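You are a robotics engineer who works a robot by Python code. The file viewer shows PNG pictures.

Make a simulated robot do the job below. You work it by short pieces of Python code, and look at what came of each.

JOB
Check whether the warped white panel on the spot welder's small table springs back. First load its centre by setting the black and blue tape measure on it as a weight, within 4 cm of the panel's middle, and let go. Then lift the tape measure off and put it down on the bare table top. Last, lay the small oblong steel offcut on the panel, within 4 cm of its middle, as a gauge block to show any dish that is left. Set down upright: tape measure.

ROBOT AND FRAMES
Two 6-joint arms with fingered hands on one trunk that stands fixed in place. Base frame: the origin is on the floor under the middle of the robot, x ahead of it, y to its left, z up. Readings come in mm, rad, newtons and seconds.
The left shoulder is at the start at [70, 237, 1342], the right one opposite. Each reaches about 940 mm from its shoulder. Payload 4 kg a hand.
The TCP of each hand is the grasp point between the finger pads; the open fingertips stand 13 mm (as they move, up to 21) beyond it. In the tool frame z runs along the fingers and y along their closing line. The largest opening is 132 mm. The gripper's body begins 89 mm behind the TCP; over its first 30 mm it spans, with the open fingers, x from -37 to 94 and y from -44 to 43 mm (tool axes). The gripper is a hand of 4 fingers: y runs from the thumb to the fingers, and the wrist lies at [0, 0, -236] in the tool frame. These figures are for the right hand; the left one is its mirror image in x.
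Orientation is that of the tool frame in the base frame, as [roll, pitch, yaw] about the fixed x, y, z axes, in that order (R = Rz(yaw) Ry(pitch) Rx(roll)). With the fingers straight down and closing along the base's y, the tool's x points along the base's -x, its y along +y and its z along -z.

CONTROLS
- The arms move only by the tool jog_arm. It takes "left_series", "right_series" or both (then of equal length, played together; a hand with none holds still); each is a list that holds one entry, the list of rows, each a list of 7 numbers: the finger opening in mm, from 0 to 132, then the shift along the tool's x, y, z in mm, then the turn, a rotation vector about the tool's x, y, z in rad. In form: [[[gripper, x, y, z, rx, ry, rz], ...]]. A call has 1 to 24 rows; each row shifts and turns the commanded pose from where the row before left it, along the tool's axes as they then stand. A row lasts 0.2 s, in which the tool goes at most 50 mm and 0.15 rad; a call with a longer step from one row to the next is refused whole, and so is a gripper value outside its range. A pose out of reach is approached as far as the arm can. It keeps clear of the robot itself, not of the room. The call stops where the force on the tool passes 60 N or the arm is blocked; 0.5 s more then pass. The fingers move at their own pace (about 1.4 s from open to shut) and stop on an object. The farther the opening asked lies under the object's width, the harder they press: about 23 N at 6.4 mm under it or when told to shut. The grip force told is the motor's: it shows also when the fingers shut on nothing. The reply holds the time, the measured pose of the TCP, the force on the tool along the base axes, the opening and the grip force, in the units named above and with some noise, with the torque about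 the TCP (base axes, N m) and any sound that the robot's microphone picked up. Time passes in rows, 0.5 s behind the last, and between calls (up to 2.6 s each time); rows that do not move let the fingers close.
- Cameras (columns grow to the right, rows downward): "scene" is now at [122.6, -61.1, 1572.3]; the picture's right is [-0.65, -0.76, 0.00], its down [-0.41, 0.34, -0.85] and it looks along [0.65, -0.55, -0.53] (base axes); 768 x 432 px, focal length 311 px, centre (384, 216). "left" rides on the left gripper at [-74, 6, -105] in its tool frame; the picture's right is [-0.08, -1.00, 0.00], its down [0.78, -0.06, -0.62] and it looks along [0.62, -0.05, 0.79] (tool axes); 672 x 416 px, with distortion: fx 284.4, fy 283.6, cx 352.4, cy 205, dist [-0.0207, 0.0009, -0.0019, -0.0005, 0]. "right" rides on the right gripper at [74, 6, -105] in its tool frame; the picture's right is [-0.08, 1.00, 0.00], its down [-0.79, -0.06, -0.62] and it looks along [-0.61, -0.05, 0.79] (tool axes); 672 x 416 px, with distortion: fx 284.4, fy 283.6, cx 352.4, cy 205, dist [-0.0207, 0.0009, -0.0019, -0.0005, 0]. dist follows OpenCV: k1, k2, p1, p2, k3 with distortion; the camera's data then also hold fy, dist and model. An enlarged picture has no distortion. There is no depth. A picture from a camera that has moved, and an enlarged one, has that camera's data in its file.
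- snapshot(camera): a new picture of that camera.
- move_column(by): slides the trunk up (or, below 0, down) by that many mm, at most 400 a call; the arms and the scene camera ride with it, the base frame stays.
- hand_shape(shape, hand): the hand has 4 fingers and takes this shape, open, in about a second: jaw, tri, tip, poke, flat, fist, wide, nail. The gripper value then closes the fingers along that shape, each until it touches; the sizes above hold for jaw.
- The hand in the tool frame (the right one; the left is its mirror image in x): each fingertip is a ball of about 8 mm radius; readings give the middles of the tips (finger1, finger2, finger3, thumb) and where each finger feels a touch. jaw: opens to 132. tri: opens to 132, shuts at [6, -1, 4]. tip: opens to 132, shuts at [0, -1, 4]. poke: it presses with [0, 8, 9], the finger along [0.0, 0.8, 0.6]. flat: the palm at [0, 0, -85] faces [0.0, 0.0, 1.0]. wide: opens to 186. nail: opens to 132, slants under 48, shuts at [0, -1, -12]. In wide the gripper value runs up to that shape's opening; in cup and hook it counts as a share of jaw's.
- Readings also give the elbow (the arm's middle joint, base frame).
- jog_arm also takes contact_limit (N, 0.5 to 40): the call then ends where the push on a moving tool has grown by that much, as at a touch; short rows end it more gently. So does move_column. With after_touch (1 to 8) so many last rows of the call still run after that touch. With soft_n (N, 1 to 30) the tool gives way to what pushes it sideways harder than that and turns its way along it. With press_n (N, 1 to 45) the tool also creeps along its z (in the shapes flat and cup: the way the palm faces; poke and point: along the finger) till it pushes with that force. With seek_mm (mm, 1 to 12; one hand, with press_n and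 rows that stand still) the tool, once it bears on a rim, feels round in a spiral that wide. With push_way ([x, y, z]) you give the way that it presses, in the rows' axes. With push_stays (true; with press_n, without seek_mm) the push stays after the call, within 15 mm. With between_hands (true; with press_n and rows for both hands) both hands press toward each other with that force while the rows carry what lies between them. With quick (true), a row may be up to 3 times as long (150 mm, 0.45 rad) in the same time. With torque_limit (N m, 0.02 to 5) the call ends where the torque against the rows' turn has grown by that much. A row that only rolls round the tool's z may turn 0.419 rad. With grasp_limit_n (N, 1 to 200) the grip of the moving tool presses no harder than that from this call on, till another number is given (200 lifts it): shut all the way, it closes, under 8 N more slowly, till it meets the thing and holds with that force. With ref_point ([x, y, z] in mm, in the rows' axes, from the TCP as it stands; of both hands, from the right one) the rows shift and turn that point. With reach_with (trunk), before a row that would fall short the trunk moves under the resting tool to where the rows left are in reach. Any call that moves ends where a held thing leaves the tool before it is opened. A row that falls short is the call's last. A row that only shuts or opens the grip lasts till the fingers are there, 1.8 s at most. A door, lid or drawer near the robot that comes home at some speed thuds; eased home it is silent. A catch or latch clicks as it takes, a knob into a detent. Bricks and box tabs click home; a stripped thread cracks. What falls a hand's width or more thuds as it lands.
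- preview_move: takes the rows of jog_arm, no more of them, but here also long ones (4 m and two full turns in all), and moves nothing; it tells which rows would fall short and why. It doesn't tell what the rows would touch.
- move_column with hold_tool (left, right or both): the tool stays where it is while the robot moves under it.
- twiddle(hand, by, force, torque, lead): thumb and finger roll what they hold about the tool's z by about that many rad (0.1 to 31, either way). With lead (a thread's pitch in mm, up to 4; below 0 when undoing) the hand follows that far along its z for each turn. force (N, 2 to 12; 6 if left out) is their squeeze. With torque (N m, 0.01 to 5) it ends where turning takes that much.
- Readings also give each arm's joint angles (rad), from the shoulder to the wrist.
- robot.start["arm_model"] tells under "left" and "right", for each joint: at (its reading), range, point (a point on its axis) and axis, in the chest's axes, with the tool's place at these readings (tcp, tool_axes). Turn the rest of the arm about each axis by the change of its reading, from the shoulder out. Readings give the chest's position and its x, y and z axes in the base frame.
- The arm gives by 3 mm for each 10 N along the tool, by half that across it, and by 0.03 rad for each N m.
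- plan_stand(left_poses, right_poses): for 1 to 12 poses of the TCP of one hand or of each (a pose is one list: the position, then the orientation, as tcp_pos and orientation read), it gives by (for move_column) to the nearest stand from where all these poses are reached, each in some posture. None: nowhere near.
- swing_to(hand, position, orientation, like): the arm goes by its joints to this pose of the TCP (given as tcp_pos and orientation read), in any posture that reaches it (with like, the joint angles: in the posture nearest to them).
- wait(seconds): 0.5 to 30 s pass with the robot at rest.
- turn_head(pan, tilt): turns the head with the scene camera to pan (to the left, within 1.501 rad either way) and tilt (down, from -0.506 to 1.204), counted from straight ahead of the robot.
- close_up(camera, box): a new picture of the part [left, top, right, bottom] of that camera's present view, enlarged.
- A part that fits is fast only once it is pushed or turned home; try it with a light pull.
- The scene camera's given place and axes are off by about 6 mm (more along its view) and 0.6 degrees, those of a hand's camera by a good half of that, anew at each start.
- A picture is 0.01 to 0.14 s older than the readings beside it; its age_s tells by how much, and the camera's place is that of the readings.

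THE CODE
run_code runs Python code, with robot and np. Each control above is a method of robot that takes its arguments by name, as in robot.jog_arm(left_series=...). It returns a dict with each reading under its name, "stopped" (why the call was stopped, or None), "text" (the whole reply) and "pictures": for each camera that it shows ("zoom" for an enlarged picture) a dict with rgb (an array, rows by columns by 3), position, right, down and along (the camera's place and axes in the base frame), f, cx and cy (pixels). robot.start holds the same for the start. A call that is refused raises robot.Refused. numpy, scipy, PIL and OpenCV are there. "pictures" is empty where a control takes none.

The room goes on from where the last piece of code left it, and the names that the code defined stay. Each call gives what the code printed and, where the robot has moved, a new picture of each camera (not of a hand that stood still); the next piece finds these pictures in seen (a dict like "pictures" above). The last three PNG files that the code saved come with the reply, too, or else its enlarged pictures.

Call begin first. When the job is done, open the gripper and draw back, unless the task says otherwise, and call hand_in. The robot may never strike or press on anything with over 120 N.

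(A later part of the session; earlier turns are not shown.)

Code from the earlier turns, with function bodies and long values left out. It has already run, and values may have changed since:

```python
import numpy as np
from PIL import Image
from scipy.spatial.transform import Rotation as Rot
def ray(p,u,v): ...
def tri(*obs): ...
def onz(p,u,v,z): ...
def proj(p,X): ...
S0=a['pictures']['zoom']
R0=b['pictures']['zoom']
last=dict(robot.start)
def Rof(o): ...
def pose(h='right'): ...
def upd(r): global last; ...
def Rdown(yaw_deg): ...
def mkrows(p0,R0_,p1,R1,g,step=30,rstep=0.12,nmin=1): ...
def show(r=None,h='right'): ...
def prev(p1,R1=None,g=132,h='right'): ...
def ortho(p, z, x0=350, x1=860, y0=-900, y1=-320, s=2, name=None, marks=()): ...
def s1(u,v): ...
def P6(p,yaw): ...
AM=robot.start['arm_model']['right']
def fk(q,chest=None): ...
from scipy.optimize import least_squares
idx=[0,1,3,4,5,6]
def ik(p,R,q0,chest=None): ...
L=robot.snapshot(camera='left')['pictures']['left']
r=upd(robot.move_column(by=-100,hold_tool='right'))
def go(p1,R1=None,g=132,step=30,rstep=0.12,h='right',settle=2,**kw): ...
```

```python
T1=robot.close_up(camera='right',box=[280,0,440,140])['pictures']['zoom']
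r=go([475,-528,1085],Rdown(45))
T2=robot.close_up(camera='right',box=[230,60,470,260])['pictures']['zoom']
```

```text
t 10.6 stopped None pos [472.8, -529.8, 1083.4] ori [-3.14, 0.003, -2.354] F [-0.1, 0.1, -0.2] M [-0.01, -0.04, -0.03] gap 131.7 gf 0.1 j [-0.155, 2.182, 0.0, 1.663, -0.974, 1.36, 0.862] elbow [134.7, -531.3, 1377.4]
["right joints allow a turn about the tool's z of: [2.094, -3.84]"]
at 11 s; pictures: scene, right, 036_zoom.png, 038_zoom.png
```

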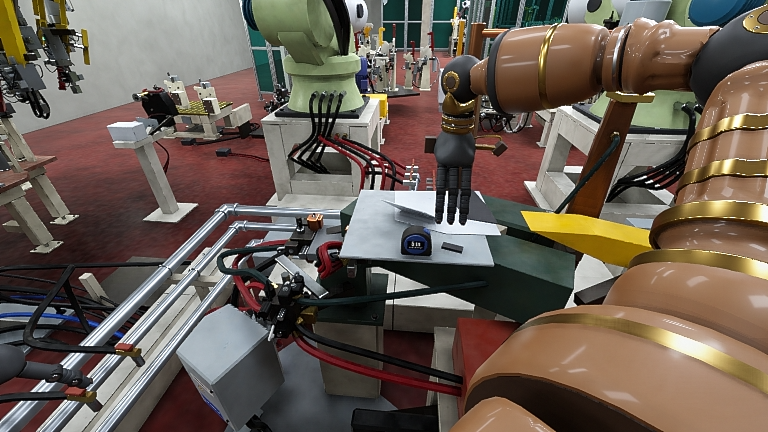

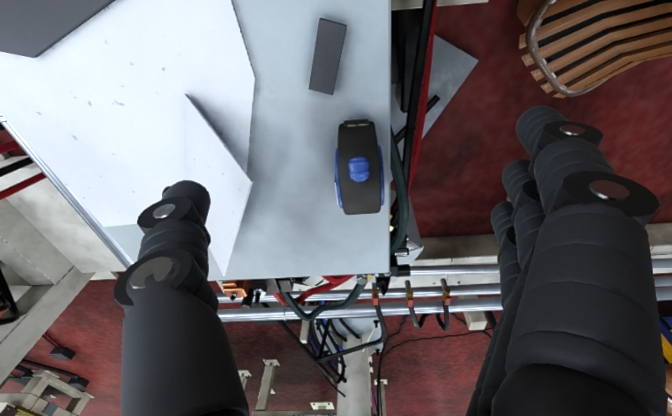

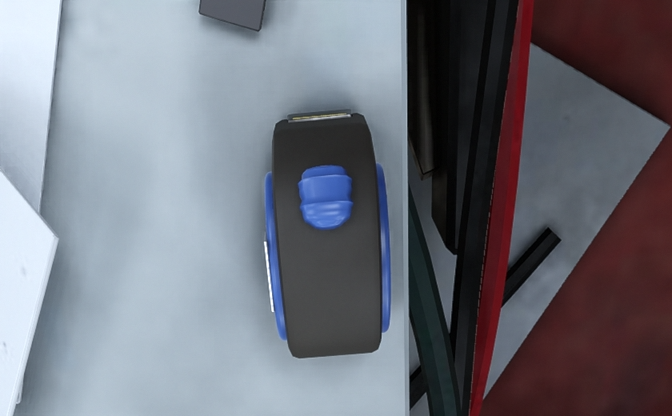

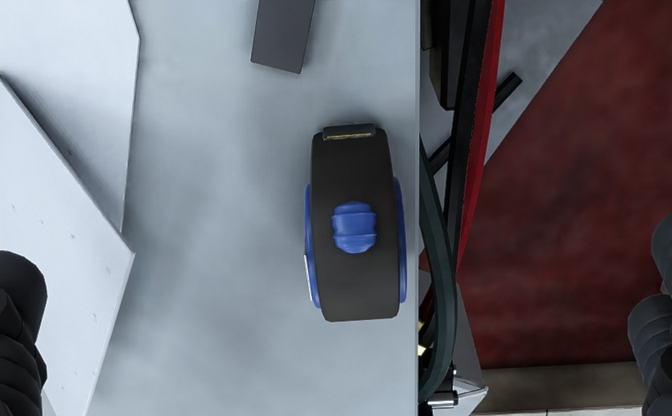

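```python
r=upd(robot.wait(seconds=0.6));show(r)
print(T2['position'])
T3=robot.close_up(camera='right',box=[230,0,470,230])['pictures']['zoom']
print(T3['position'])
print('hook L',tri((T1,288,114),(T2,323,128)),'hook R',tri((T1,350,110),(T2,375,124)))
print('slider',tri((T1,326,197),(T2,354,227)))
print('offcut',tri((T1,199,13),(T2,250,62)),tri((T1,260,30),(T2,301,73)))
print('flap corner',tri((T1,58,238),(T2,134,254)))
print('clip',tri((T1,265,241),(T2,304,255)),tri((T1,272,311),(T2,310,300)))
ortho(T2,990,x0=450,x1=570,y0=-550,y1=-430,s=7,name='o1.png');ortho(T1,990,x0=450,x1=570,y0=-550,y1=-430,s=7,name='o2.png')
Image.fromarray(T3['rgb']).resize((1344,832),Image.LANCZOS).save('t3.png')
```

```text
t 11.2 stopped None pos [473.0, -529.4, 1083.4] ori [-3.14, 0.003, -2.354] F [-0.1, 0.8, 0.5] M [0.0, -0.01, 0.0] gap 131.7 gf 0.1 j [-0.155, 2.182, 0.0, 1.663, -0.974, 1.358, 0.862] elbow [134.7, -531.3, 1377.4]
[ 415.2 -579.3 1188.6]
[ 415.4 -579.  1188.6]
hook L (array([ 493.5, -522.5,  948. ]), [0.0, 0.0]) hook R (array([ 478.6, -506.7,  946.2]), [0.4, 0.4])
slider (array([ 496.2, -503.8, 1005.2]), [0.0, 0.0])
offcut (array([ 490. , -561.9,  952.8]), [0.0, 0.0]) (array([ 480.8, -544.3,  951.7]), [0.2, 0.2])
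flap corner (array([ 558.4, -558.7, 1005.6]), [0.1, 0.1])
clip (array([ 517.9, -509.8, 1004.6]), [0.0, 0.0]) (array([ 533.1, -494.7, 1004.8]), [0.0, 0.0])
at 11 s; pictures: scene, o1.png, o2.png, t3.png
```

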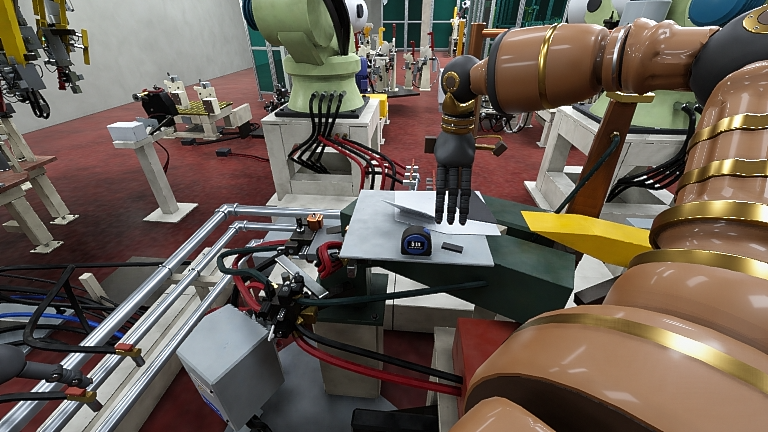

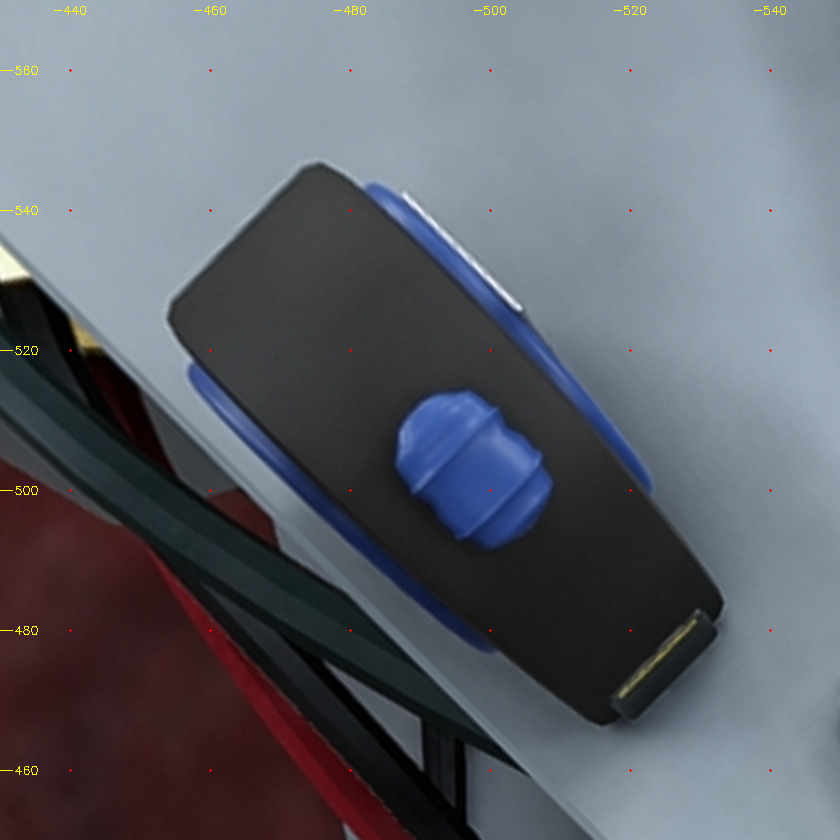

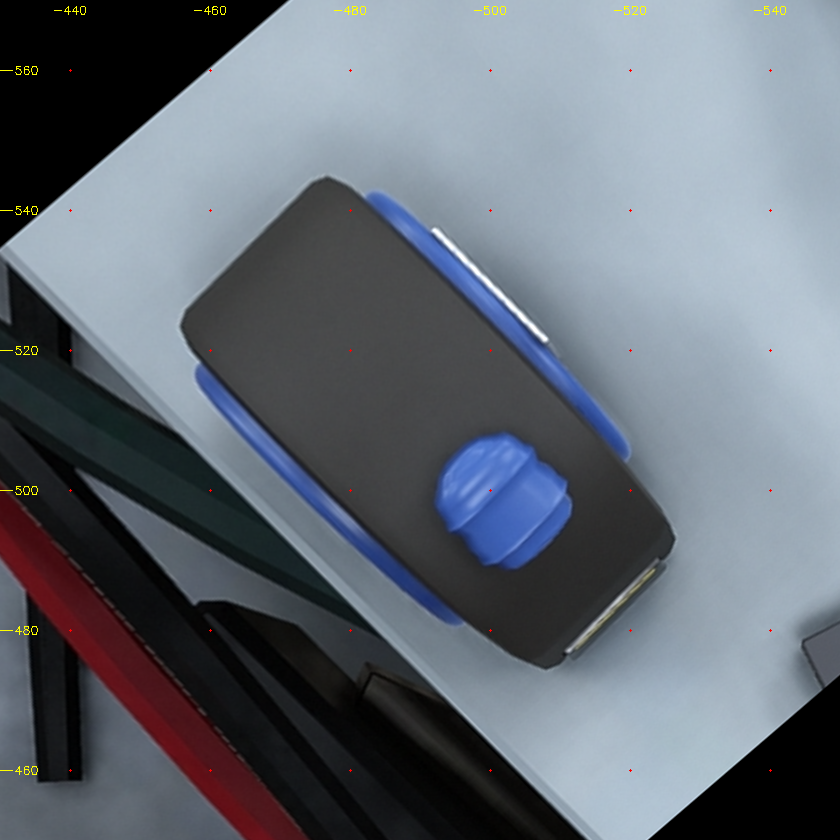

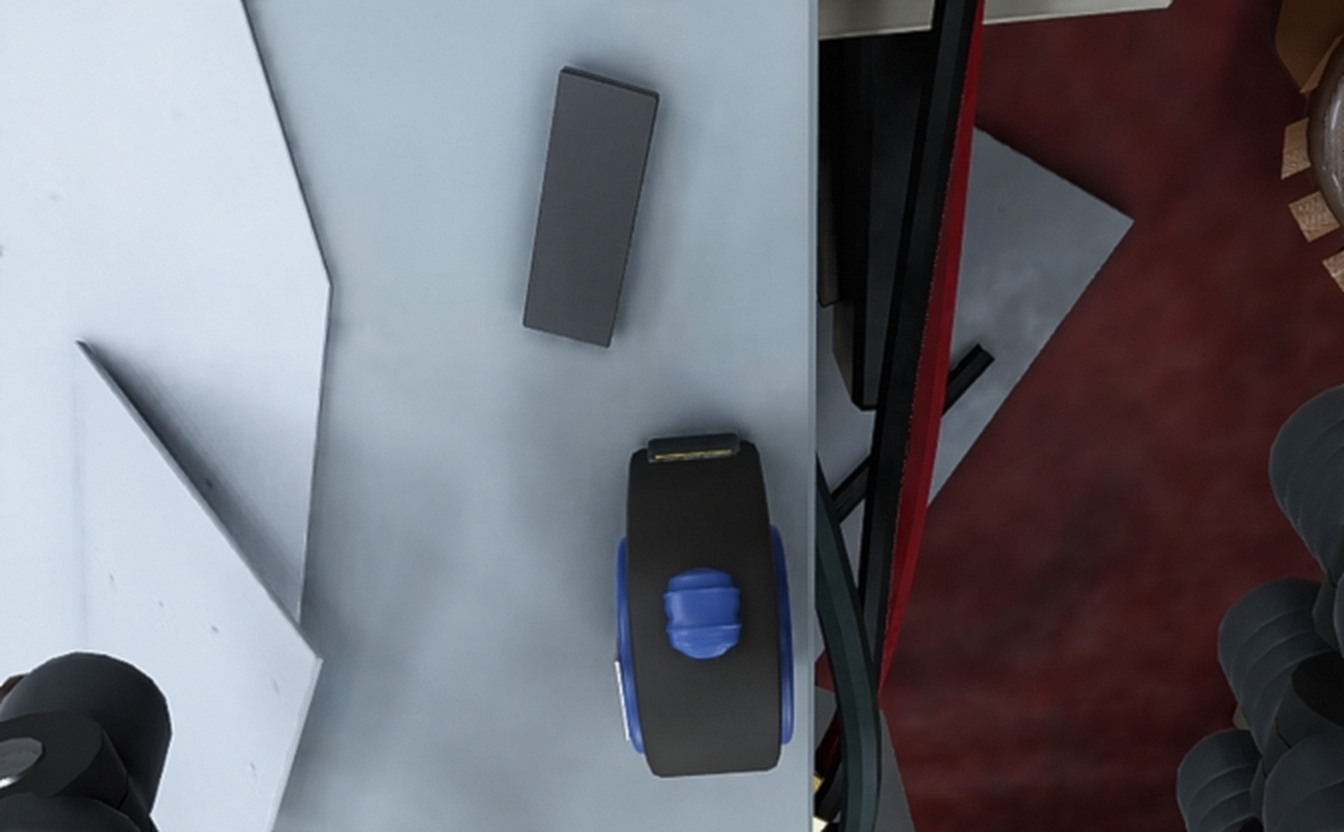

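```python
r=go([513,-488,1055],Rdown(45),g=72,step=15,settle=4)
print(r['right_fingertips'])
c=robot.close_up(camera='scene',box=[350,150,510,270])
```

```text
t 13.1 stopped None pos [513.1, -485.4, 1055.7] ori [-3.14, 0.003, -2.354] F [-0.3, -0.9, -0.2] M [-0.05, -0.01, -0.01] gap 71.2 gf 0.0 j [-0.356, 2.382, 0.0, 1.651, -0.78, 1.154, 0.843] elbow [192.6, -482.0, 1410.9]
["right joints allow a turn about the tool's z of: [2.094, -3.84]"]
[[22.6, 44.0, 5.2], [0.1, 43.6, 4.4], [-22.9, 44.0, 5.2], [-0.1, -44.6, 3.3]]
at 13 s; pictures: scene, right, 044_zoom.png
```

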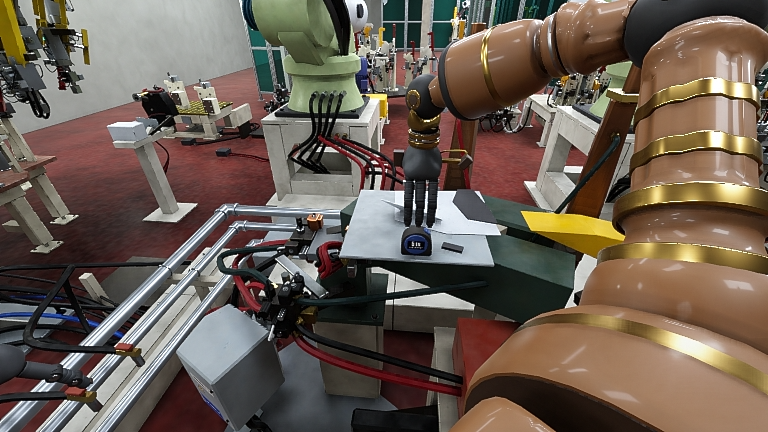

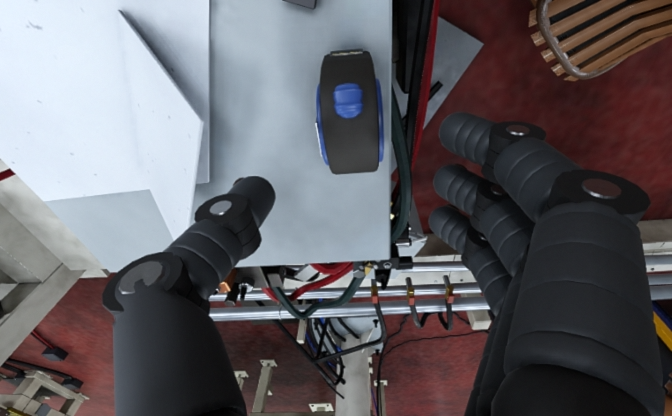

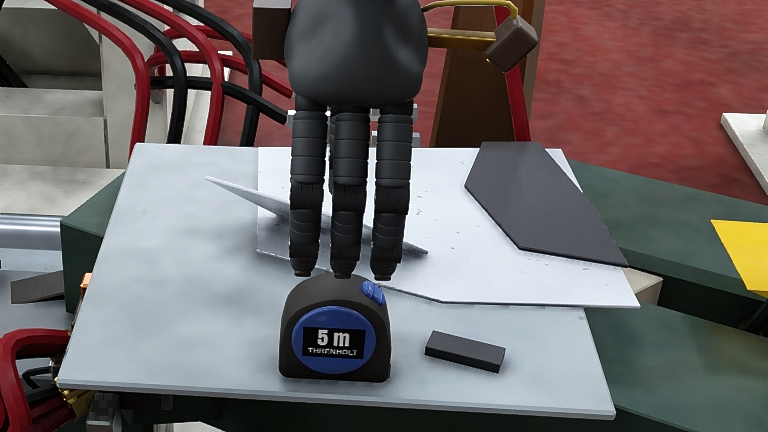

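```python
r=go([513,-487.5,1015],Rdown(45),g=72,step=10,contact_limit=4)
c=robot.close_up(camera='scene',box=[350,170,510,270])
if not r['stopped']:
    r=go([513,-487.5,986],Rdown(45),g=72,step=8,contact_limit=4)
    c=robot.close_up(camera='scene',box=[350,170,510,270])
```

```text
t 15.3 stopped None pos [513.8, -488.2, 1014.6] ori [-3.141, 0.003, -2.354] F [0.3, 0.0, -0.2] M [0.02, 0.0, 0.0] gap 71.1 gf 0.1 j [-0.415, 2.347, 0.0, 1.681, -0.831, 1.077, 0.871] elbow [200.4, -492.9, 1395.0]
["right joints allow a turn about the tool's z of: [2.094, -3.84]"]
t 16.4 stopped stopped in row 2 (right hand): the force on the tool changed by as much as was asked; the commanded pose now lies on the row's line, as far along as the tool got pos [513.7, -487.5, 1008.7] ori [3.141, 0.003, -2.358] F [0.0, 0.3, -0.2] M [0.0, -0.01, 0.01] gap 71.6 gf 0.1 j [-0.426, 2.344, 0.0, 1.682, -0.836, 1.066, 0.876] elbow [202.9, -493.2, 1391.5]
["right joints allow a turn about the tool's z of: [2.094, -3.84]", "stopped in row 2 (right hand): the force on the tool changed by as much as was asked; the commanded pose now lies on the row's line, as far along as the tool got"]
at 16 s; pictures: scene, right, 047_zoom.png, 049_zoom.png
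```

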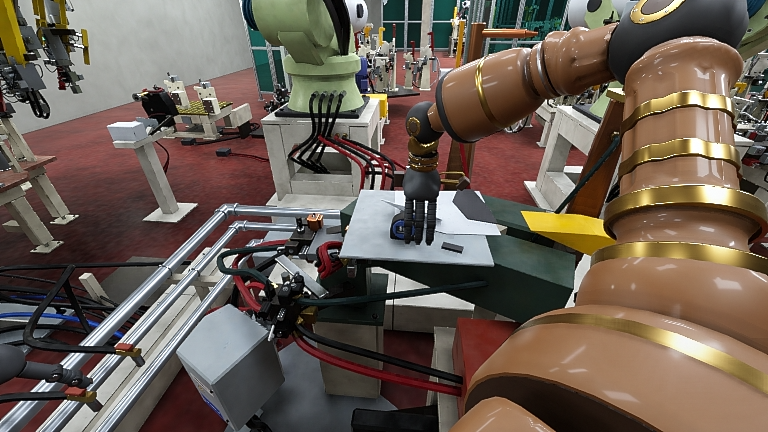

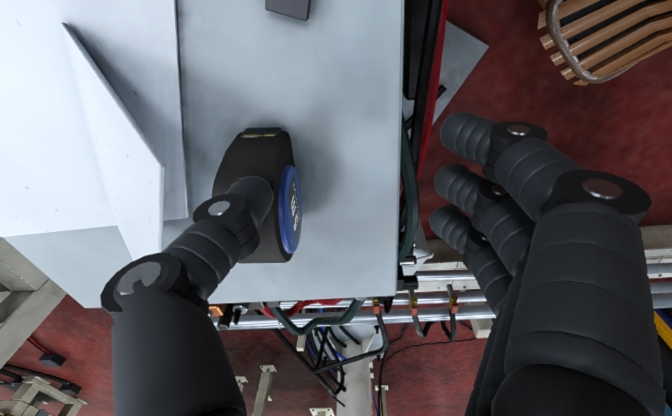

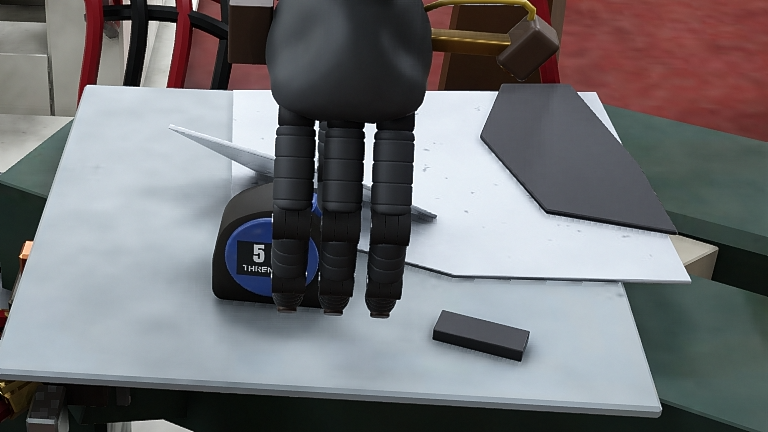

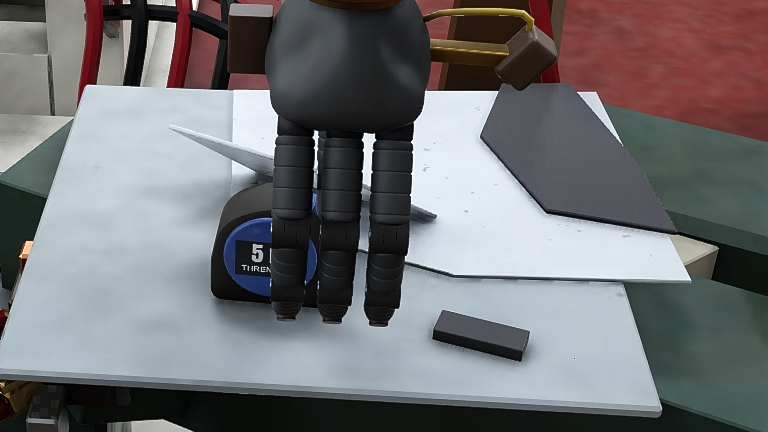

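```python
print(r['text'])
r=go([513,-487.5,1085],Rdown(45),g=72,step=12,settle=4)
T4=robot.close_up(camera='right',box=[170,0,410,200])['pictures']['zoom']
S4=robot.close_up(camera='scene',box=[340,180,510,275])['pictures']['zoom']
```

```text
time_s: 16.4
left_tcp_pos: [699.3, 236.4, 860.4]
left_orientation: [3.141, 0.0, -3.141]
left_ft_force: [0.3, -1.0, -0.7]
left_moment: [0.02, -0.04, 0.01]
left_finger_gap: 132.0
left_gripper_force: 0.0
left_shape: jaw
left_fingertips: [[-22.8, 73.7, 4.9], [-0.6, 74.2, 5.3], [23.1, 73.9, 4.5], [-0.4, -76.7, 3.3]]
left_joint angles: [0.923, 0.0, 0.0, 1.072, 0.0, -1.995, 1.571]
left_elbow: [374.5, 238.3, 985.1]
right_tcp_pos: [513.7, -487.5, 1008.7]
right_orientation: [3.141, 0.003, -2.358]
right_ft_force: [0.0, 0.3, -0.2]
right_moment: [0.0, -0.01, 0.01]
right_finger_gap: 71.6
right_gripper_force: 0.1
right_shape: jaw
right_fingertips: [[22.6, 44.0, 5.2], [0.1, 43.6, 4.4], [-22.9, 44.0, 5.2], [-0.2, -45.7, 4.0]]
right_joint angles: [-0.426, 2.344, 0.0, 1.682, -0.836, 1.066, 0.876]
right_elbow: [202.9, -493.2, 1391.5]
right joints allow a turn about the tool's z of: [2.094, -3.84]
trunk travel left (down, up): [-659.0, 281.0]
chest position: [-0.9, -0.9, 1175.7]
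chest axes: [[1.0, 0.0, -0.0001], [0.0, 1.0, 0.0003], [0.0001, -0.0003, 1.0]]
head pan, tilt: [-0.702, 0.562]
stopped in row 2 (right hand): the force on the tool changed by as much as was asked; the commanded pose now lies on the row's line, as far along as the tool got
t 18.7 stopped None pos [515.0, -487.0, 1086.2] ori [-3.141, -0.005, -2.357] F [-1.0, -0.5, 0.3] M [0.01, -0.01, -0.01] gap 71.6 gf 0.1 j [-0.326, 2.416, 0.0, 1.611, -0.738, 1.218, 0.817] elbow [185.2, -476.0, 1419.8]
["right joints allow a turn about the tool's z of: [2.094, -3.84]"]
at 19 s; pictures: scene, right, 052_zoom.png, 053_zoom.png
```

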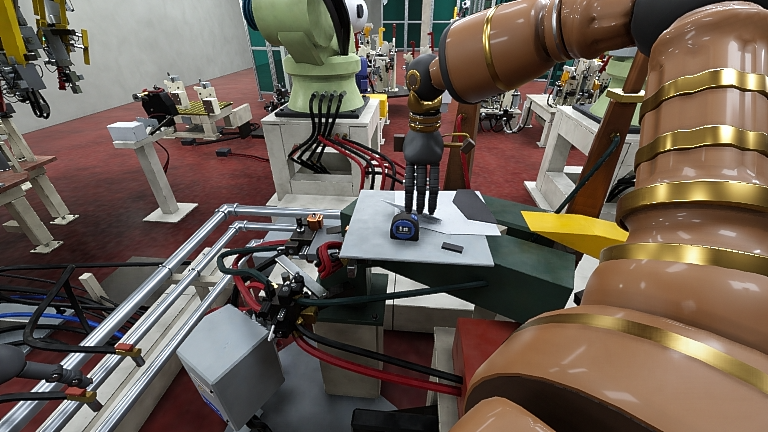

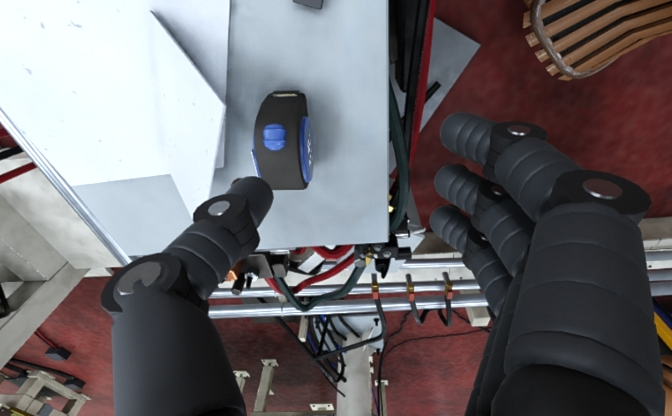

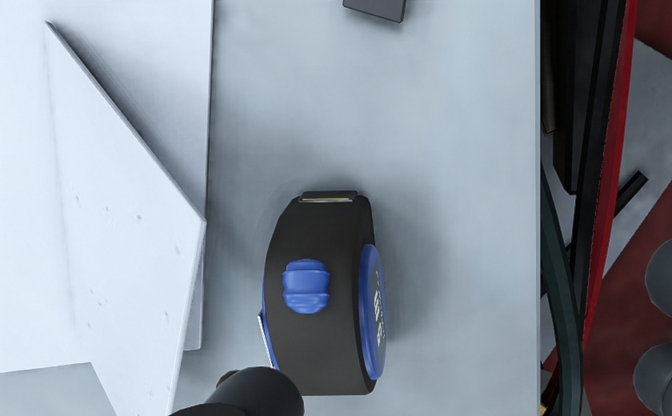

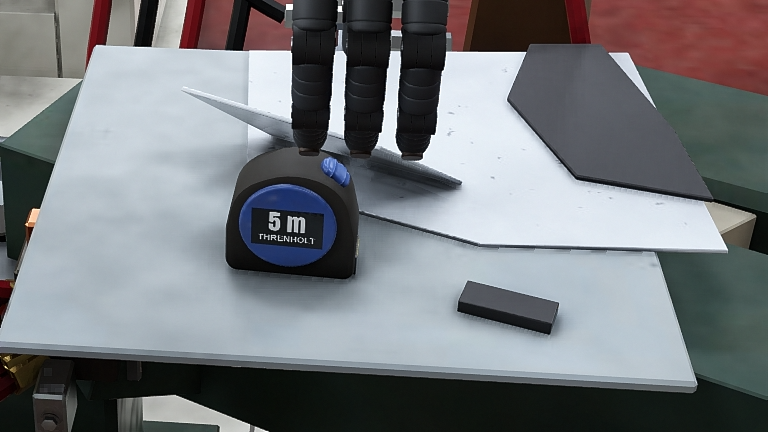

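```python
print('slider',onz(T4,306,287,1006),'clip',onz(T4,259,316,1005),onz(T4,274,367,1005),'hook',onz(T4,299,200,948),onz(T4,355,199,948))
print('flap corner',onz(T4,205,222,1006))
print('S4 bottom',onz(S4,229,268,952),onz(S4,351,279,952))
r=go([562,-480,1110],Rdown(45),g=72,step=15,settle=4)
T5=robot.close_up(camera='right',box=[170,0,410,200])['pictures']['zoom']
ortho(T5,990,x0=500,x1=700,y0=-600,y1=-420,s=5,name='o1.png');ortho(T4,990,x0=500,x1=700,y0=-600,y1=-420,s=5,name='o2.png')
Image.fromarray(T5['rgb']).save('t5.png')
```

```text
slider [ 556.4 -521.3 1006. ] clip [ 577.4 -528.1 1005. ] [ 592.8 -513.6 1005. ] hook [ 556.4 -539.1  948. ] [ 541.2 -522.   948. ]
flap corner [ 558.1 -557.2 1006. ]
S4 bottom [ 582.1 -471.1  952. ] [ 532.4 -514.6  952. ]
t 20.4 stopped None pos [561.5, -479.3, 1109.9] ori [3.14, 0.001, -2.357] F [-0.5, 0.6, -1.0] M [0.04, 0.03, 0.01] gap 71.6 gf 0.0 j [-0.463, 2.559, 0.0, 1.407, -0.545, 1.248, 0.691] elbow [229.8, -433.7, 1428.4]
["right joints allow a turn about the tool's z of: [2.269, -3.665]"]
at 20 s; pictures: scene, right, o1.png, o2.png, t5.png
```

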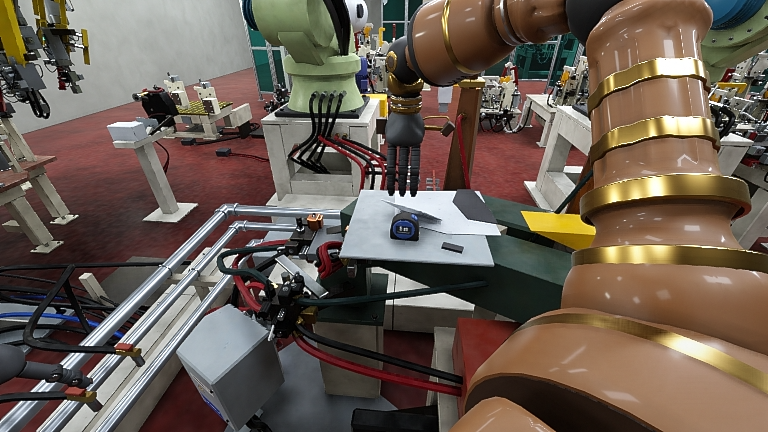

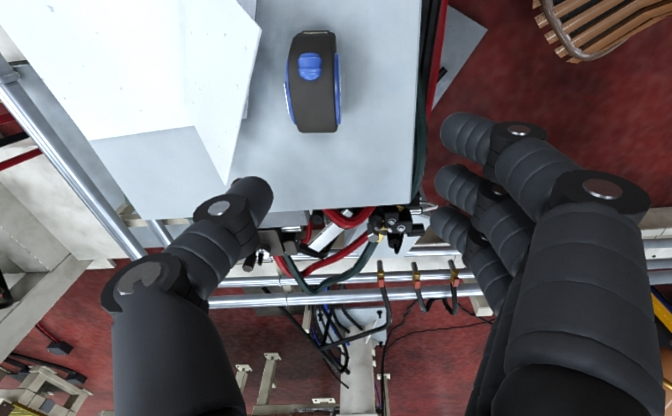

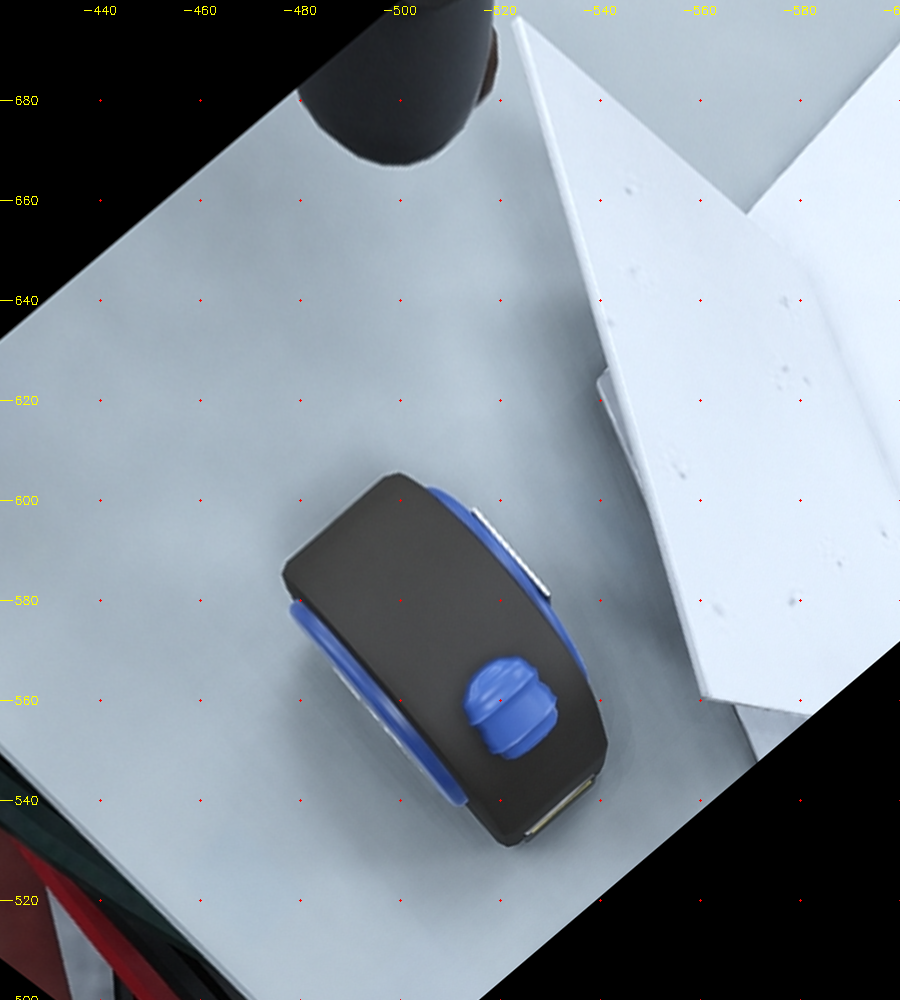

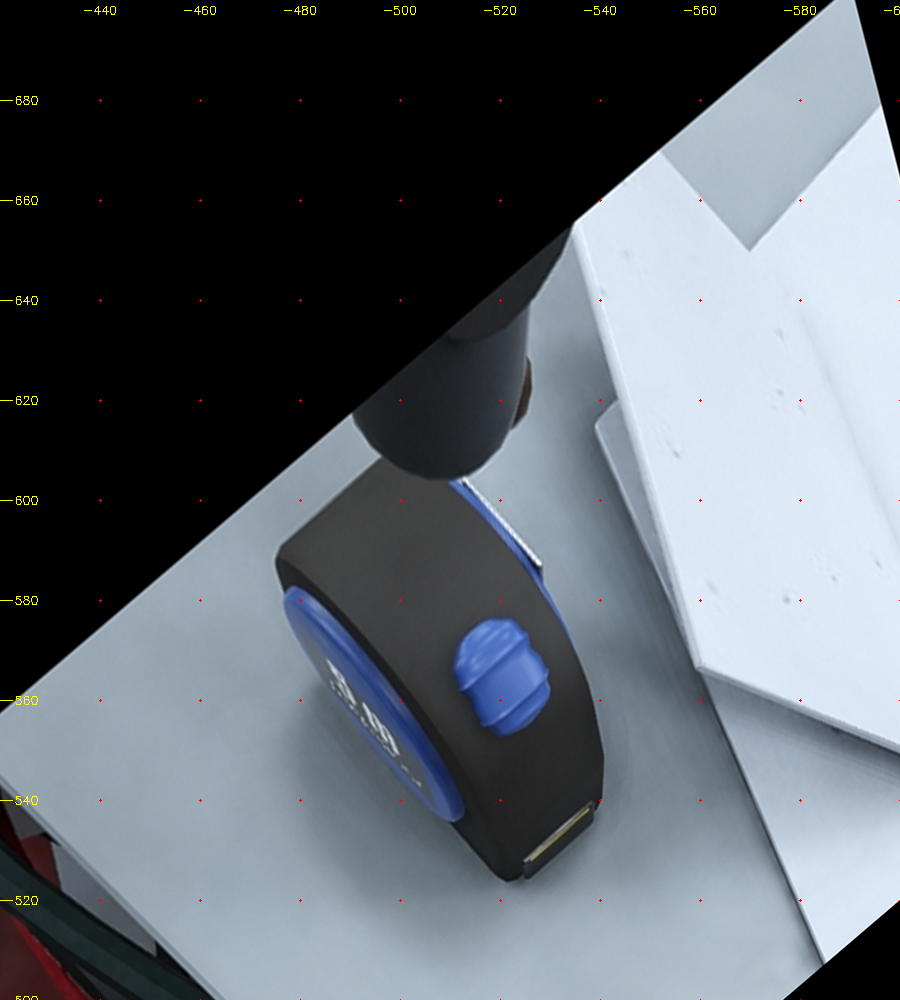

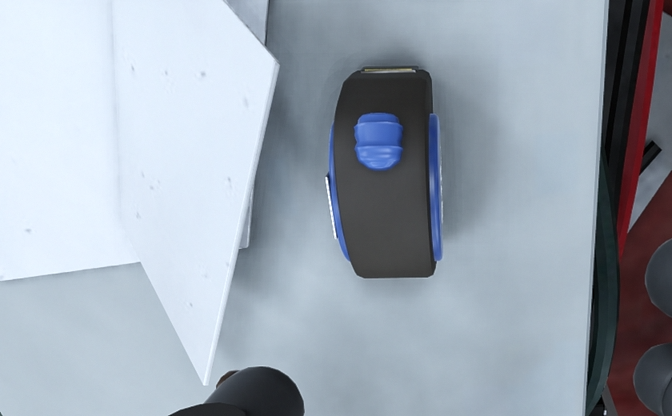

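```python
prev([572,-506,1100],Rdown(-49))
r=go([572,-506,1100],Rdown(-49),g=100,step=15,rstep=0.1,settle=3)
r=upd(robot.hand_shape(shape='tri',hand='right'));show(r);print(r['right_fingertips'])
r=go(pose()[0],Rdown(-49),g=96,settle=5);print(r['right_fingertips'])
c=robot.close_up(camera='scene',box=[320,130,520,270])
```

```text
every row is in reach
right fingertips at the last pose, as now bent (base frame): [[589.0, -461.0, 1095.0], [604.0, -479.0, 1095.0], [619.0, -496.0, 1095.0], [536.0, -538.0, 1096.0]]
t 24.5 stopped None pos [570.5, -507.8, 1100.6] ori [-3.137, -0.002, 2.288] F [0.1, -0.3, 0.4] M [0.01, 0.0, 0.01] gap 99.3 gf 0.1 j [-0.52, 2.534, 0.0, 1.323, -0.55, 1.262, 2.279] elbow [240.8, -441.4, 1418.6]
["right joints allow a turn about the tool's z of: [0.698, -5.236]"]
t 25.4 stopped None pos [570.5, -507.8, 1100.7] ori [-3.137, -0.002, 2.288] F [0.5, -0.4, -0.1] M [0.0, 0.0, -0.02] gap 129.1 gf 0.0 j [-0.52, 2.534, 0.0, 1.323, -0.55, 1.262, 2.278] elbow [240.8, -441.4, 1418.6]
[[23.0, 73.5, 5.1], [0.4, 72.5, 4.7], [-23.5, 101.4, -10.8], [0.4, -73.1, 4.1]]
t 27.1 stopped None pos [571.0, -507.9, 1100.2] ori [3.135, 0.001, 2.279] F [0.0, -0.8, 0.1] M [0.01, 0.0, 0.02] gap 92.7 gf 0.1 j [-0.518, 2.531, 0.0, 1.323, -0.546, 1.258, 2.283] elbow [243.5, -442.8, 1416.4]
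["right joints allow a turn about the tool's z of: [0.698, -5.236]"]
[[22.9, 56.4, 5.0], [0.0, 55.9, 4.5], [-23.5, 101.4, -10.8], [-0.6, -56.9, 3.7]]
at 27 s; pictures: scene, right, 062_zoom.png
```

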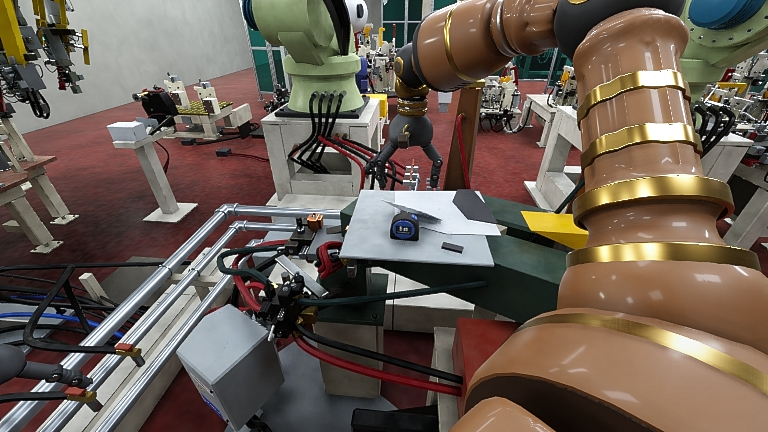

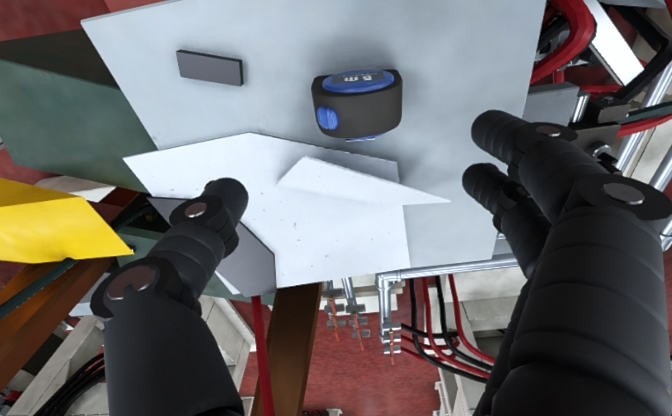

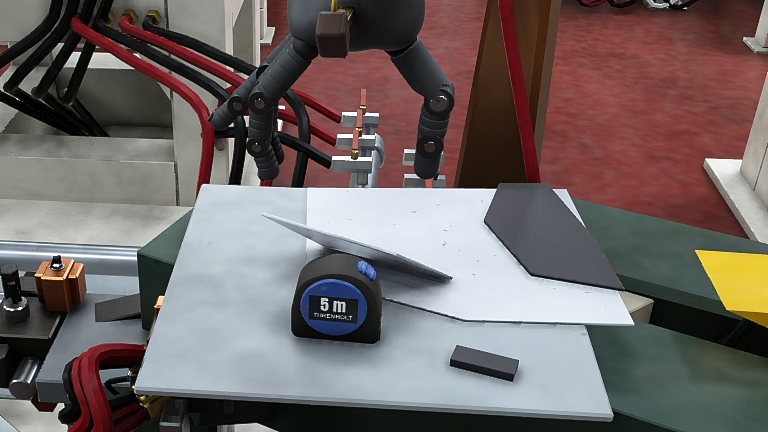

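```python
T6=robot.close_up(camera='right',box=[240,20,480,190])['pictures']['zoom']
r=go([578,-512.5,1045],Rdown(-49),g=100,step=12,settle=3)
T7=robot.close_up(camera='right',box=[220,40,500,230])['pictures']['zoom']
Image.fromarray(T6['rgb']).resize((1344,832),Image.LANCZOS).save('t6.png')
Image.fromarray(T7['rgb']).resize((1344,832),Image.LANCZOS).save('t7.png')
ortho(T7,982,x0=510,x1=630,y0=-570,y1=-440,s=7,name='o1.png',marks=[(572.5,-506)]);
```

```text
t 28.9 stopped None pos [576.8, -511.6, 1042.9] ori [-3.137, -0.004, 2.288] F [-0.9, 0.1, 0.1] M [0.02, 0.0, 0.0] gap 97.5 gf 0.0 j [-0.607, 2.51, 0.0, 1.347, -0.564, 1.154, 2.281] elbow [262.4, -445.8, 1394.8]
["right joints allow a turn about the tool's z of: [0.698, -5.236]"]
at 29 s; pictures: scene, right, t6.png, t7.png, o1.png
```

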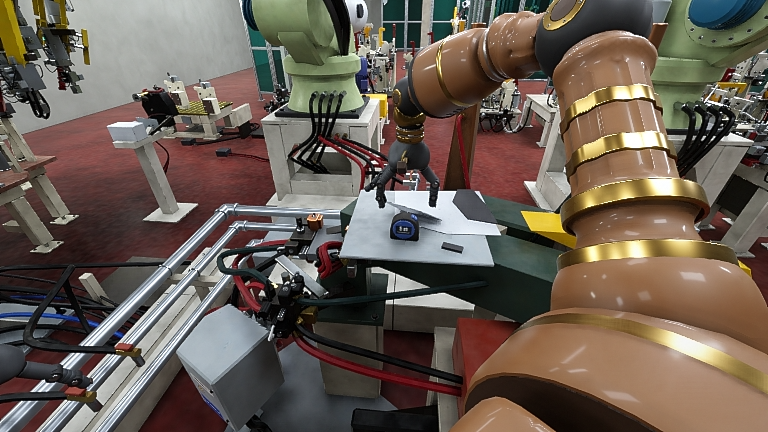

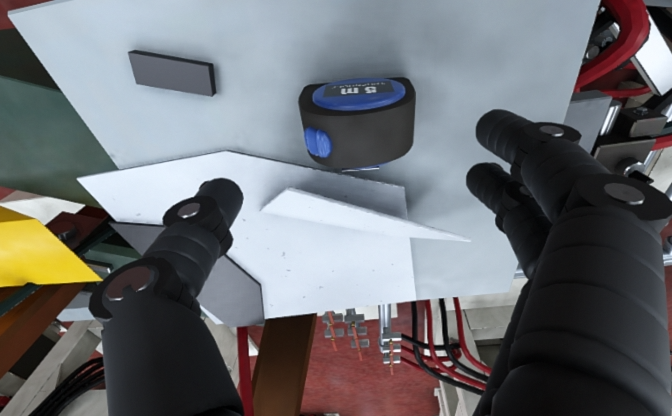

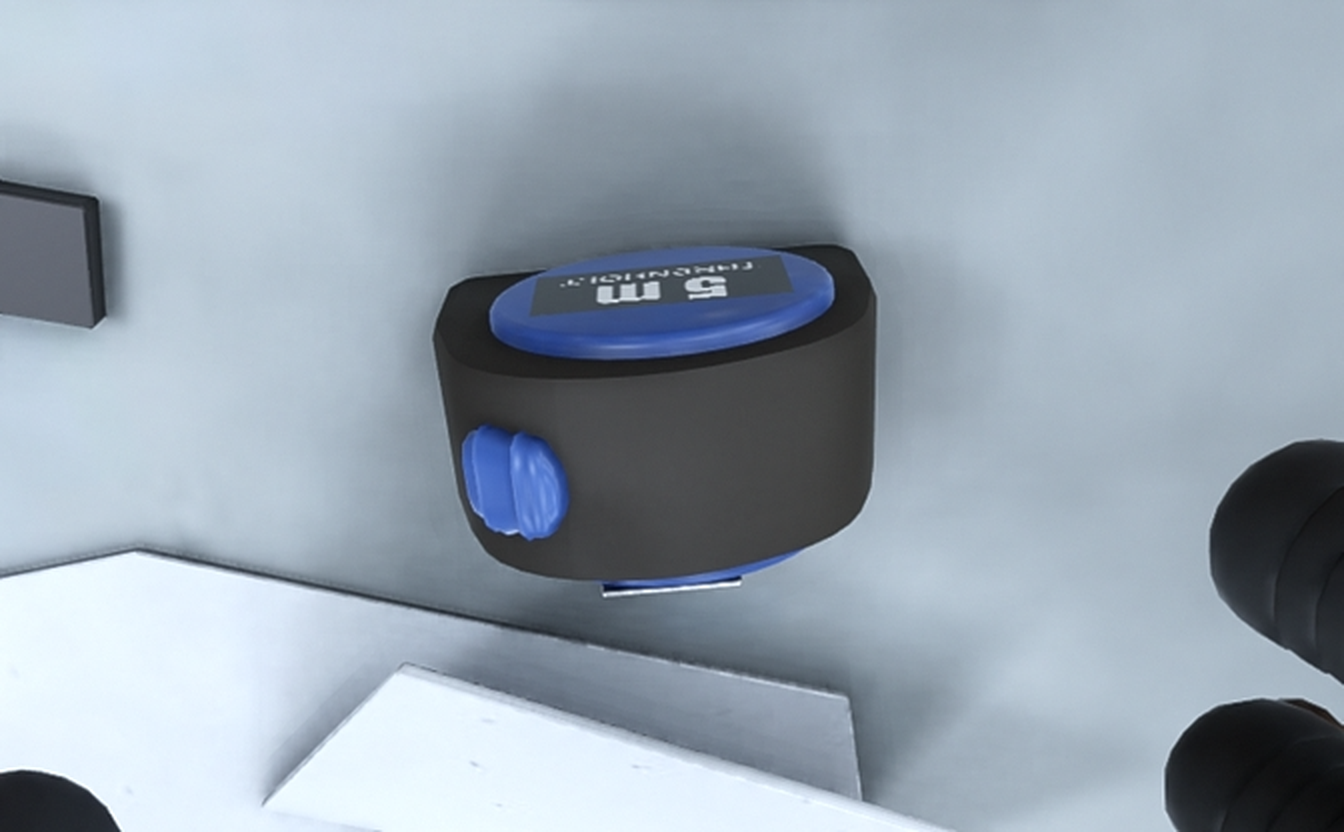

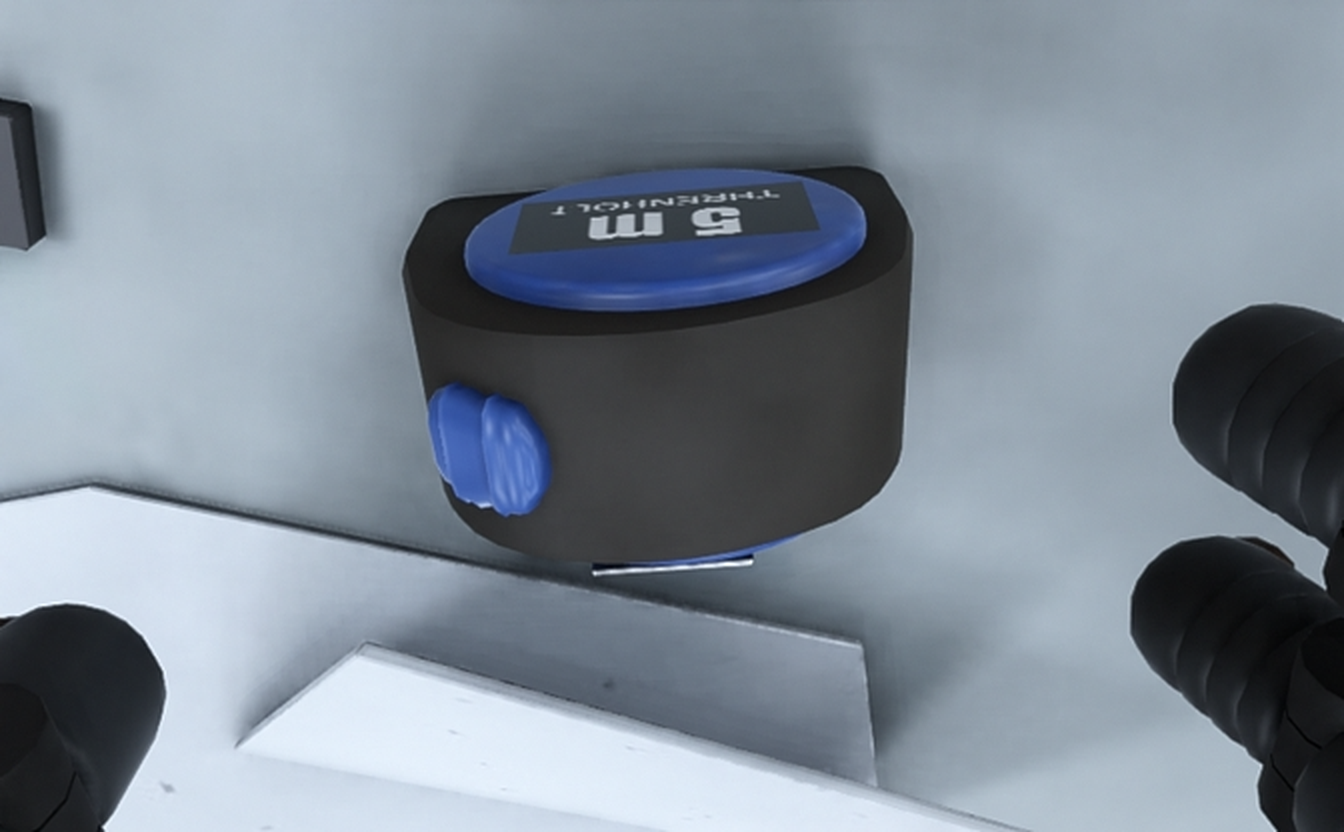

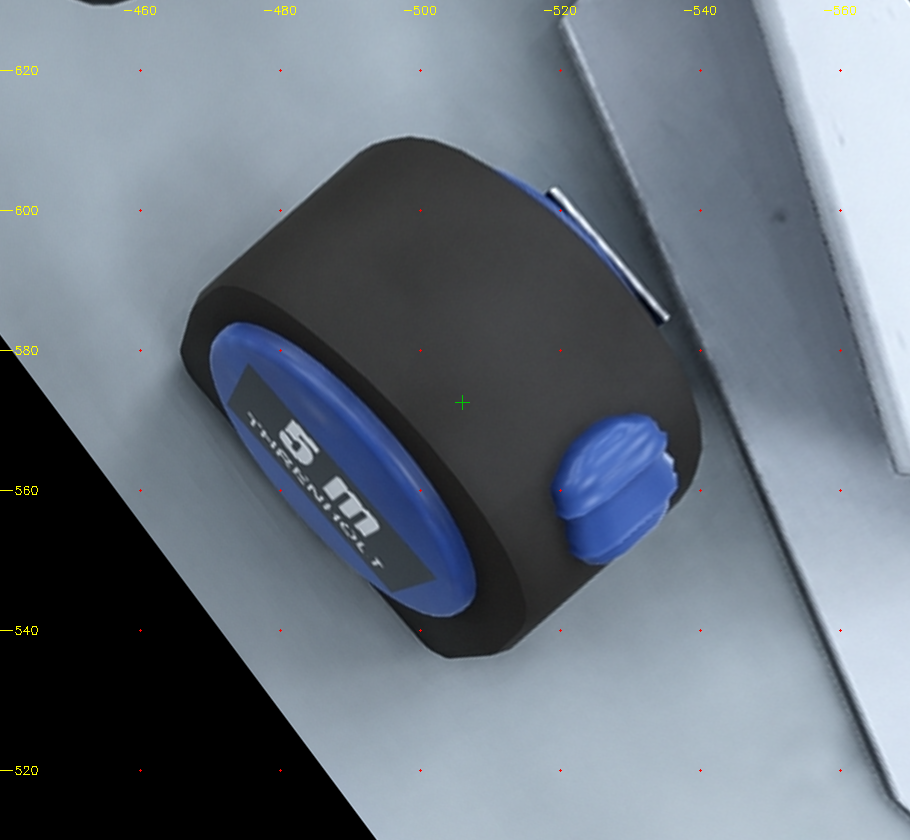

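```python
def h2(p,u,v): return (p,(u+0.5)/2-0.5,(v+0.5)/2-0.5)
print('clip a',tri((T4,259,316),(T5,327,176),h2(T6,604,594),h2(T7,594,573)))
print('clip b',tri((T4,274,367),(T5,335,238),h2(T6,741,583),h2(T7,752,562)))
print('flap corner',tri((T4,205,222),(T5,279,64),h2(T6,405,667),h2(T7,366,646),(T2,134,254),(T1,58,238)))
print('flap root',tri((T4,47,21),h2(T6,265,803),h2(T7,238,746),h2(T3,78,342)))
print('A',tri((T4,201,349),(T5,249,247),h2(T6,848,697),h2(T7,862,643)))
print('E',tri(h2(T3,330,285),h2(T6,137,550),h2(T7,92,486)))
print('offcut',tri(h2(T3,523,325),h2(T6,92,328),h2(T7,28,250)),tri(h2(T3,609,347),h2(T6,84,208),h2(T7,12,116)))
r=go([580,-511.5,1010],Rdown(-49),g=100,step=10,contact_limit=3)
c=robot.close_up(camera='scene',box=[340,170,500,270])
```

```text
clip a (array([ 580.2, -528.1,  996.9]), [2.0, 2.3, 0.9, 0.5])
clip b (array([ 597.3, -513.4,  996.2]), [1.7, 2.2, 0.7, 0.4])
flap corner (array([ 560.5, -558. ,  999.5]), [1.1, 2.4, 1.3, 1.6, 2.1, 1.0])
flap root (array([ 562.2, -637.4,  942.8]), [0.9, 1.3, 1.4, 1.9])
A (array([ 653.7, -539.4,  937.3]), [2.2, 2.2, 0.5, 0.9])
E (array([ 513.3, -598.3,  940.2]), [2.3, 1.0, 1.3])
offcut (array([ 489.9, -559.9,  946.2]), [2.4, 1.0, 1.4]) (array([ 481. , -541.9,  946.3]), [2.3, 0.9, 1.4])
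t 31.1 stopped None pos [579.6, -511.5, 1011.3] ori [3.138, 0.002, 2.288] F [-0.3, -0.4, -0.2] M [0.02, -0.02, 0.01] gap 97.5 gf 0.0 j [-0.656, 2.498, 0.0, 1.367, -0.567, 1.079, 2.286] elbow [269.0, -448.6, 1386.1]
["right joints allow a turn about the tool's z of: [0.698, -5.236]"]
at 31 s; pictures: scene, right, 069_zoom.png
```

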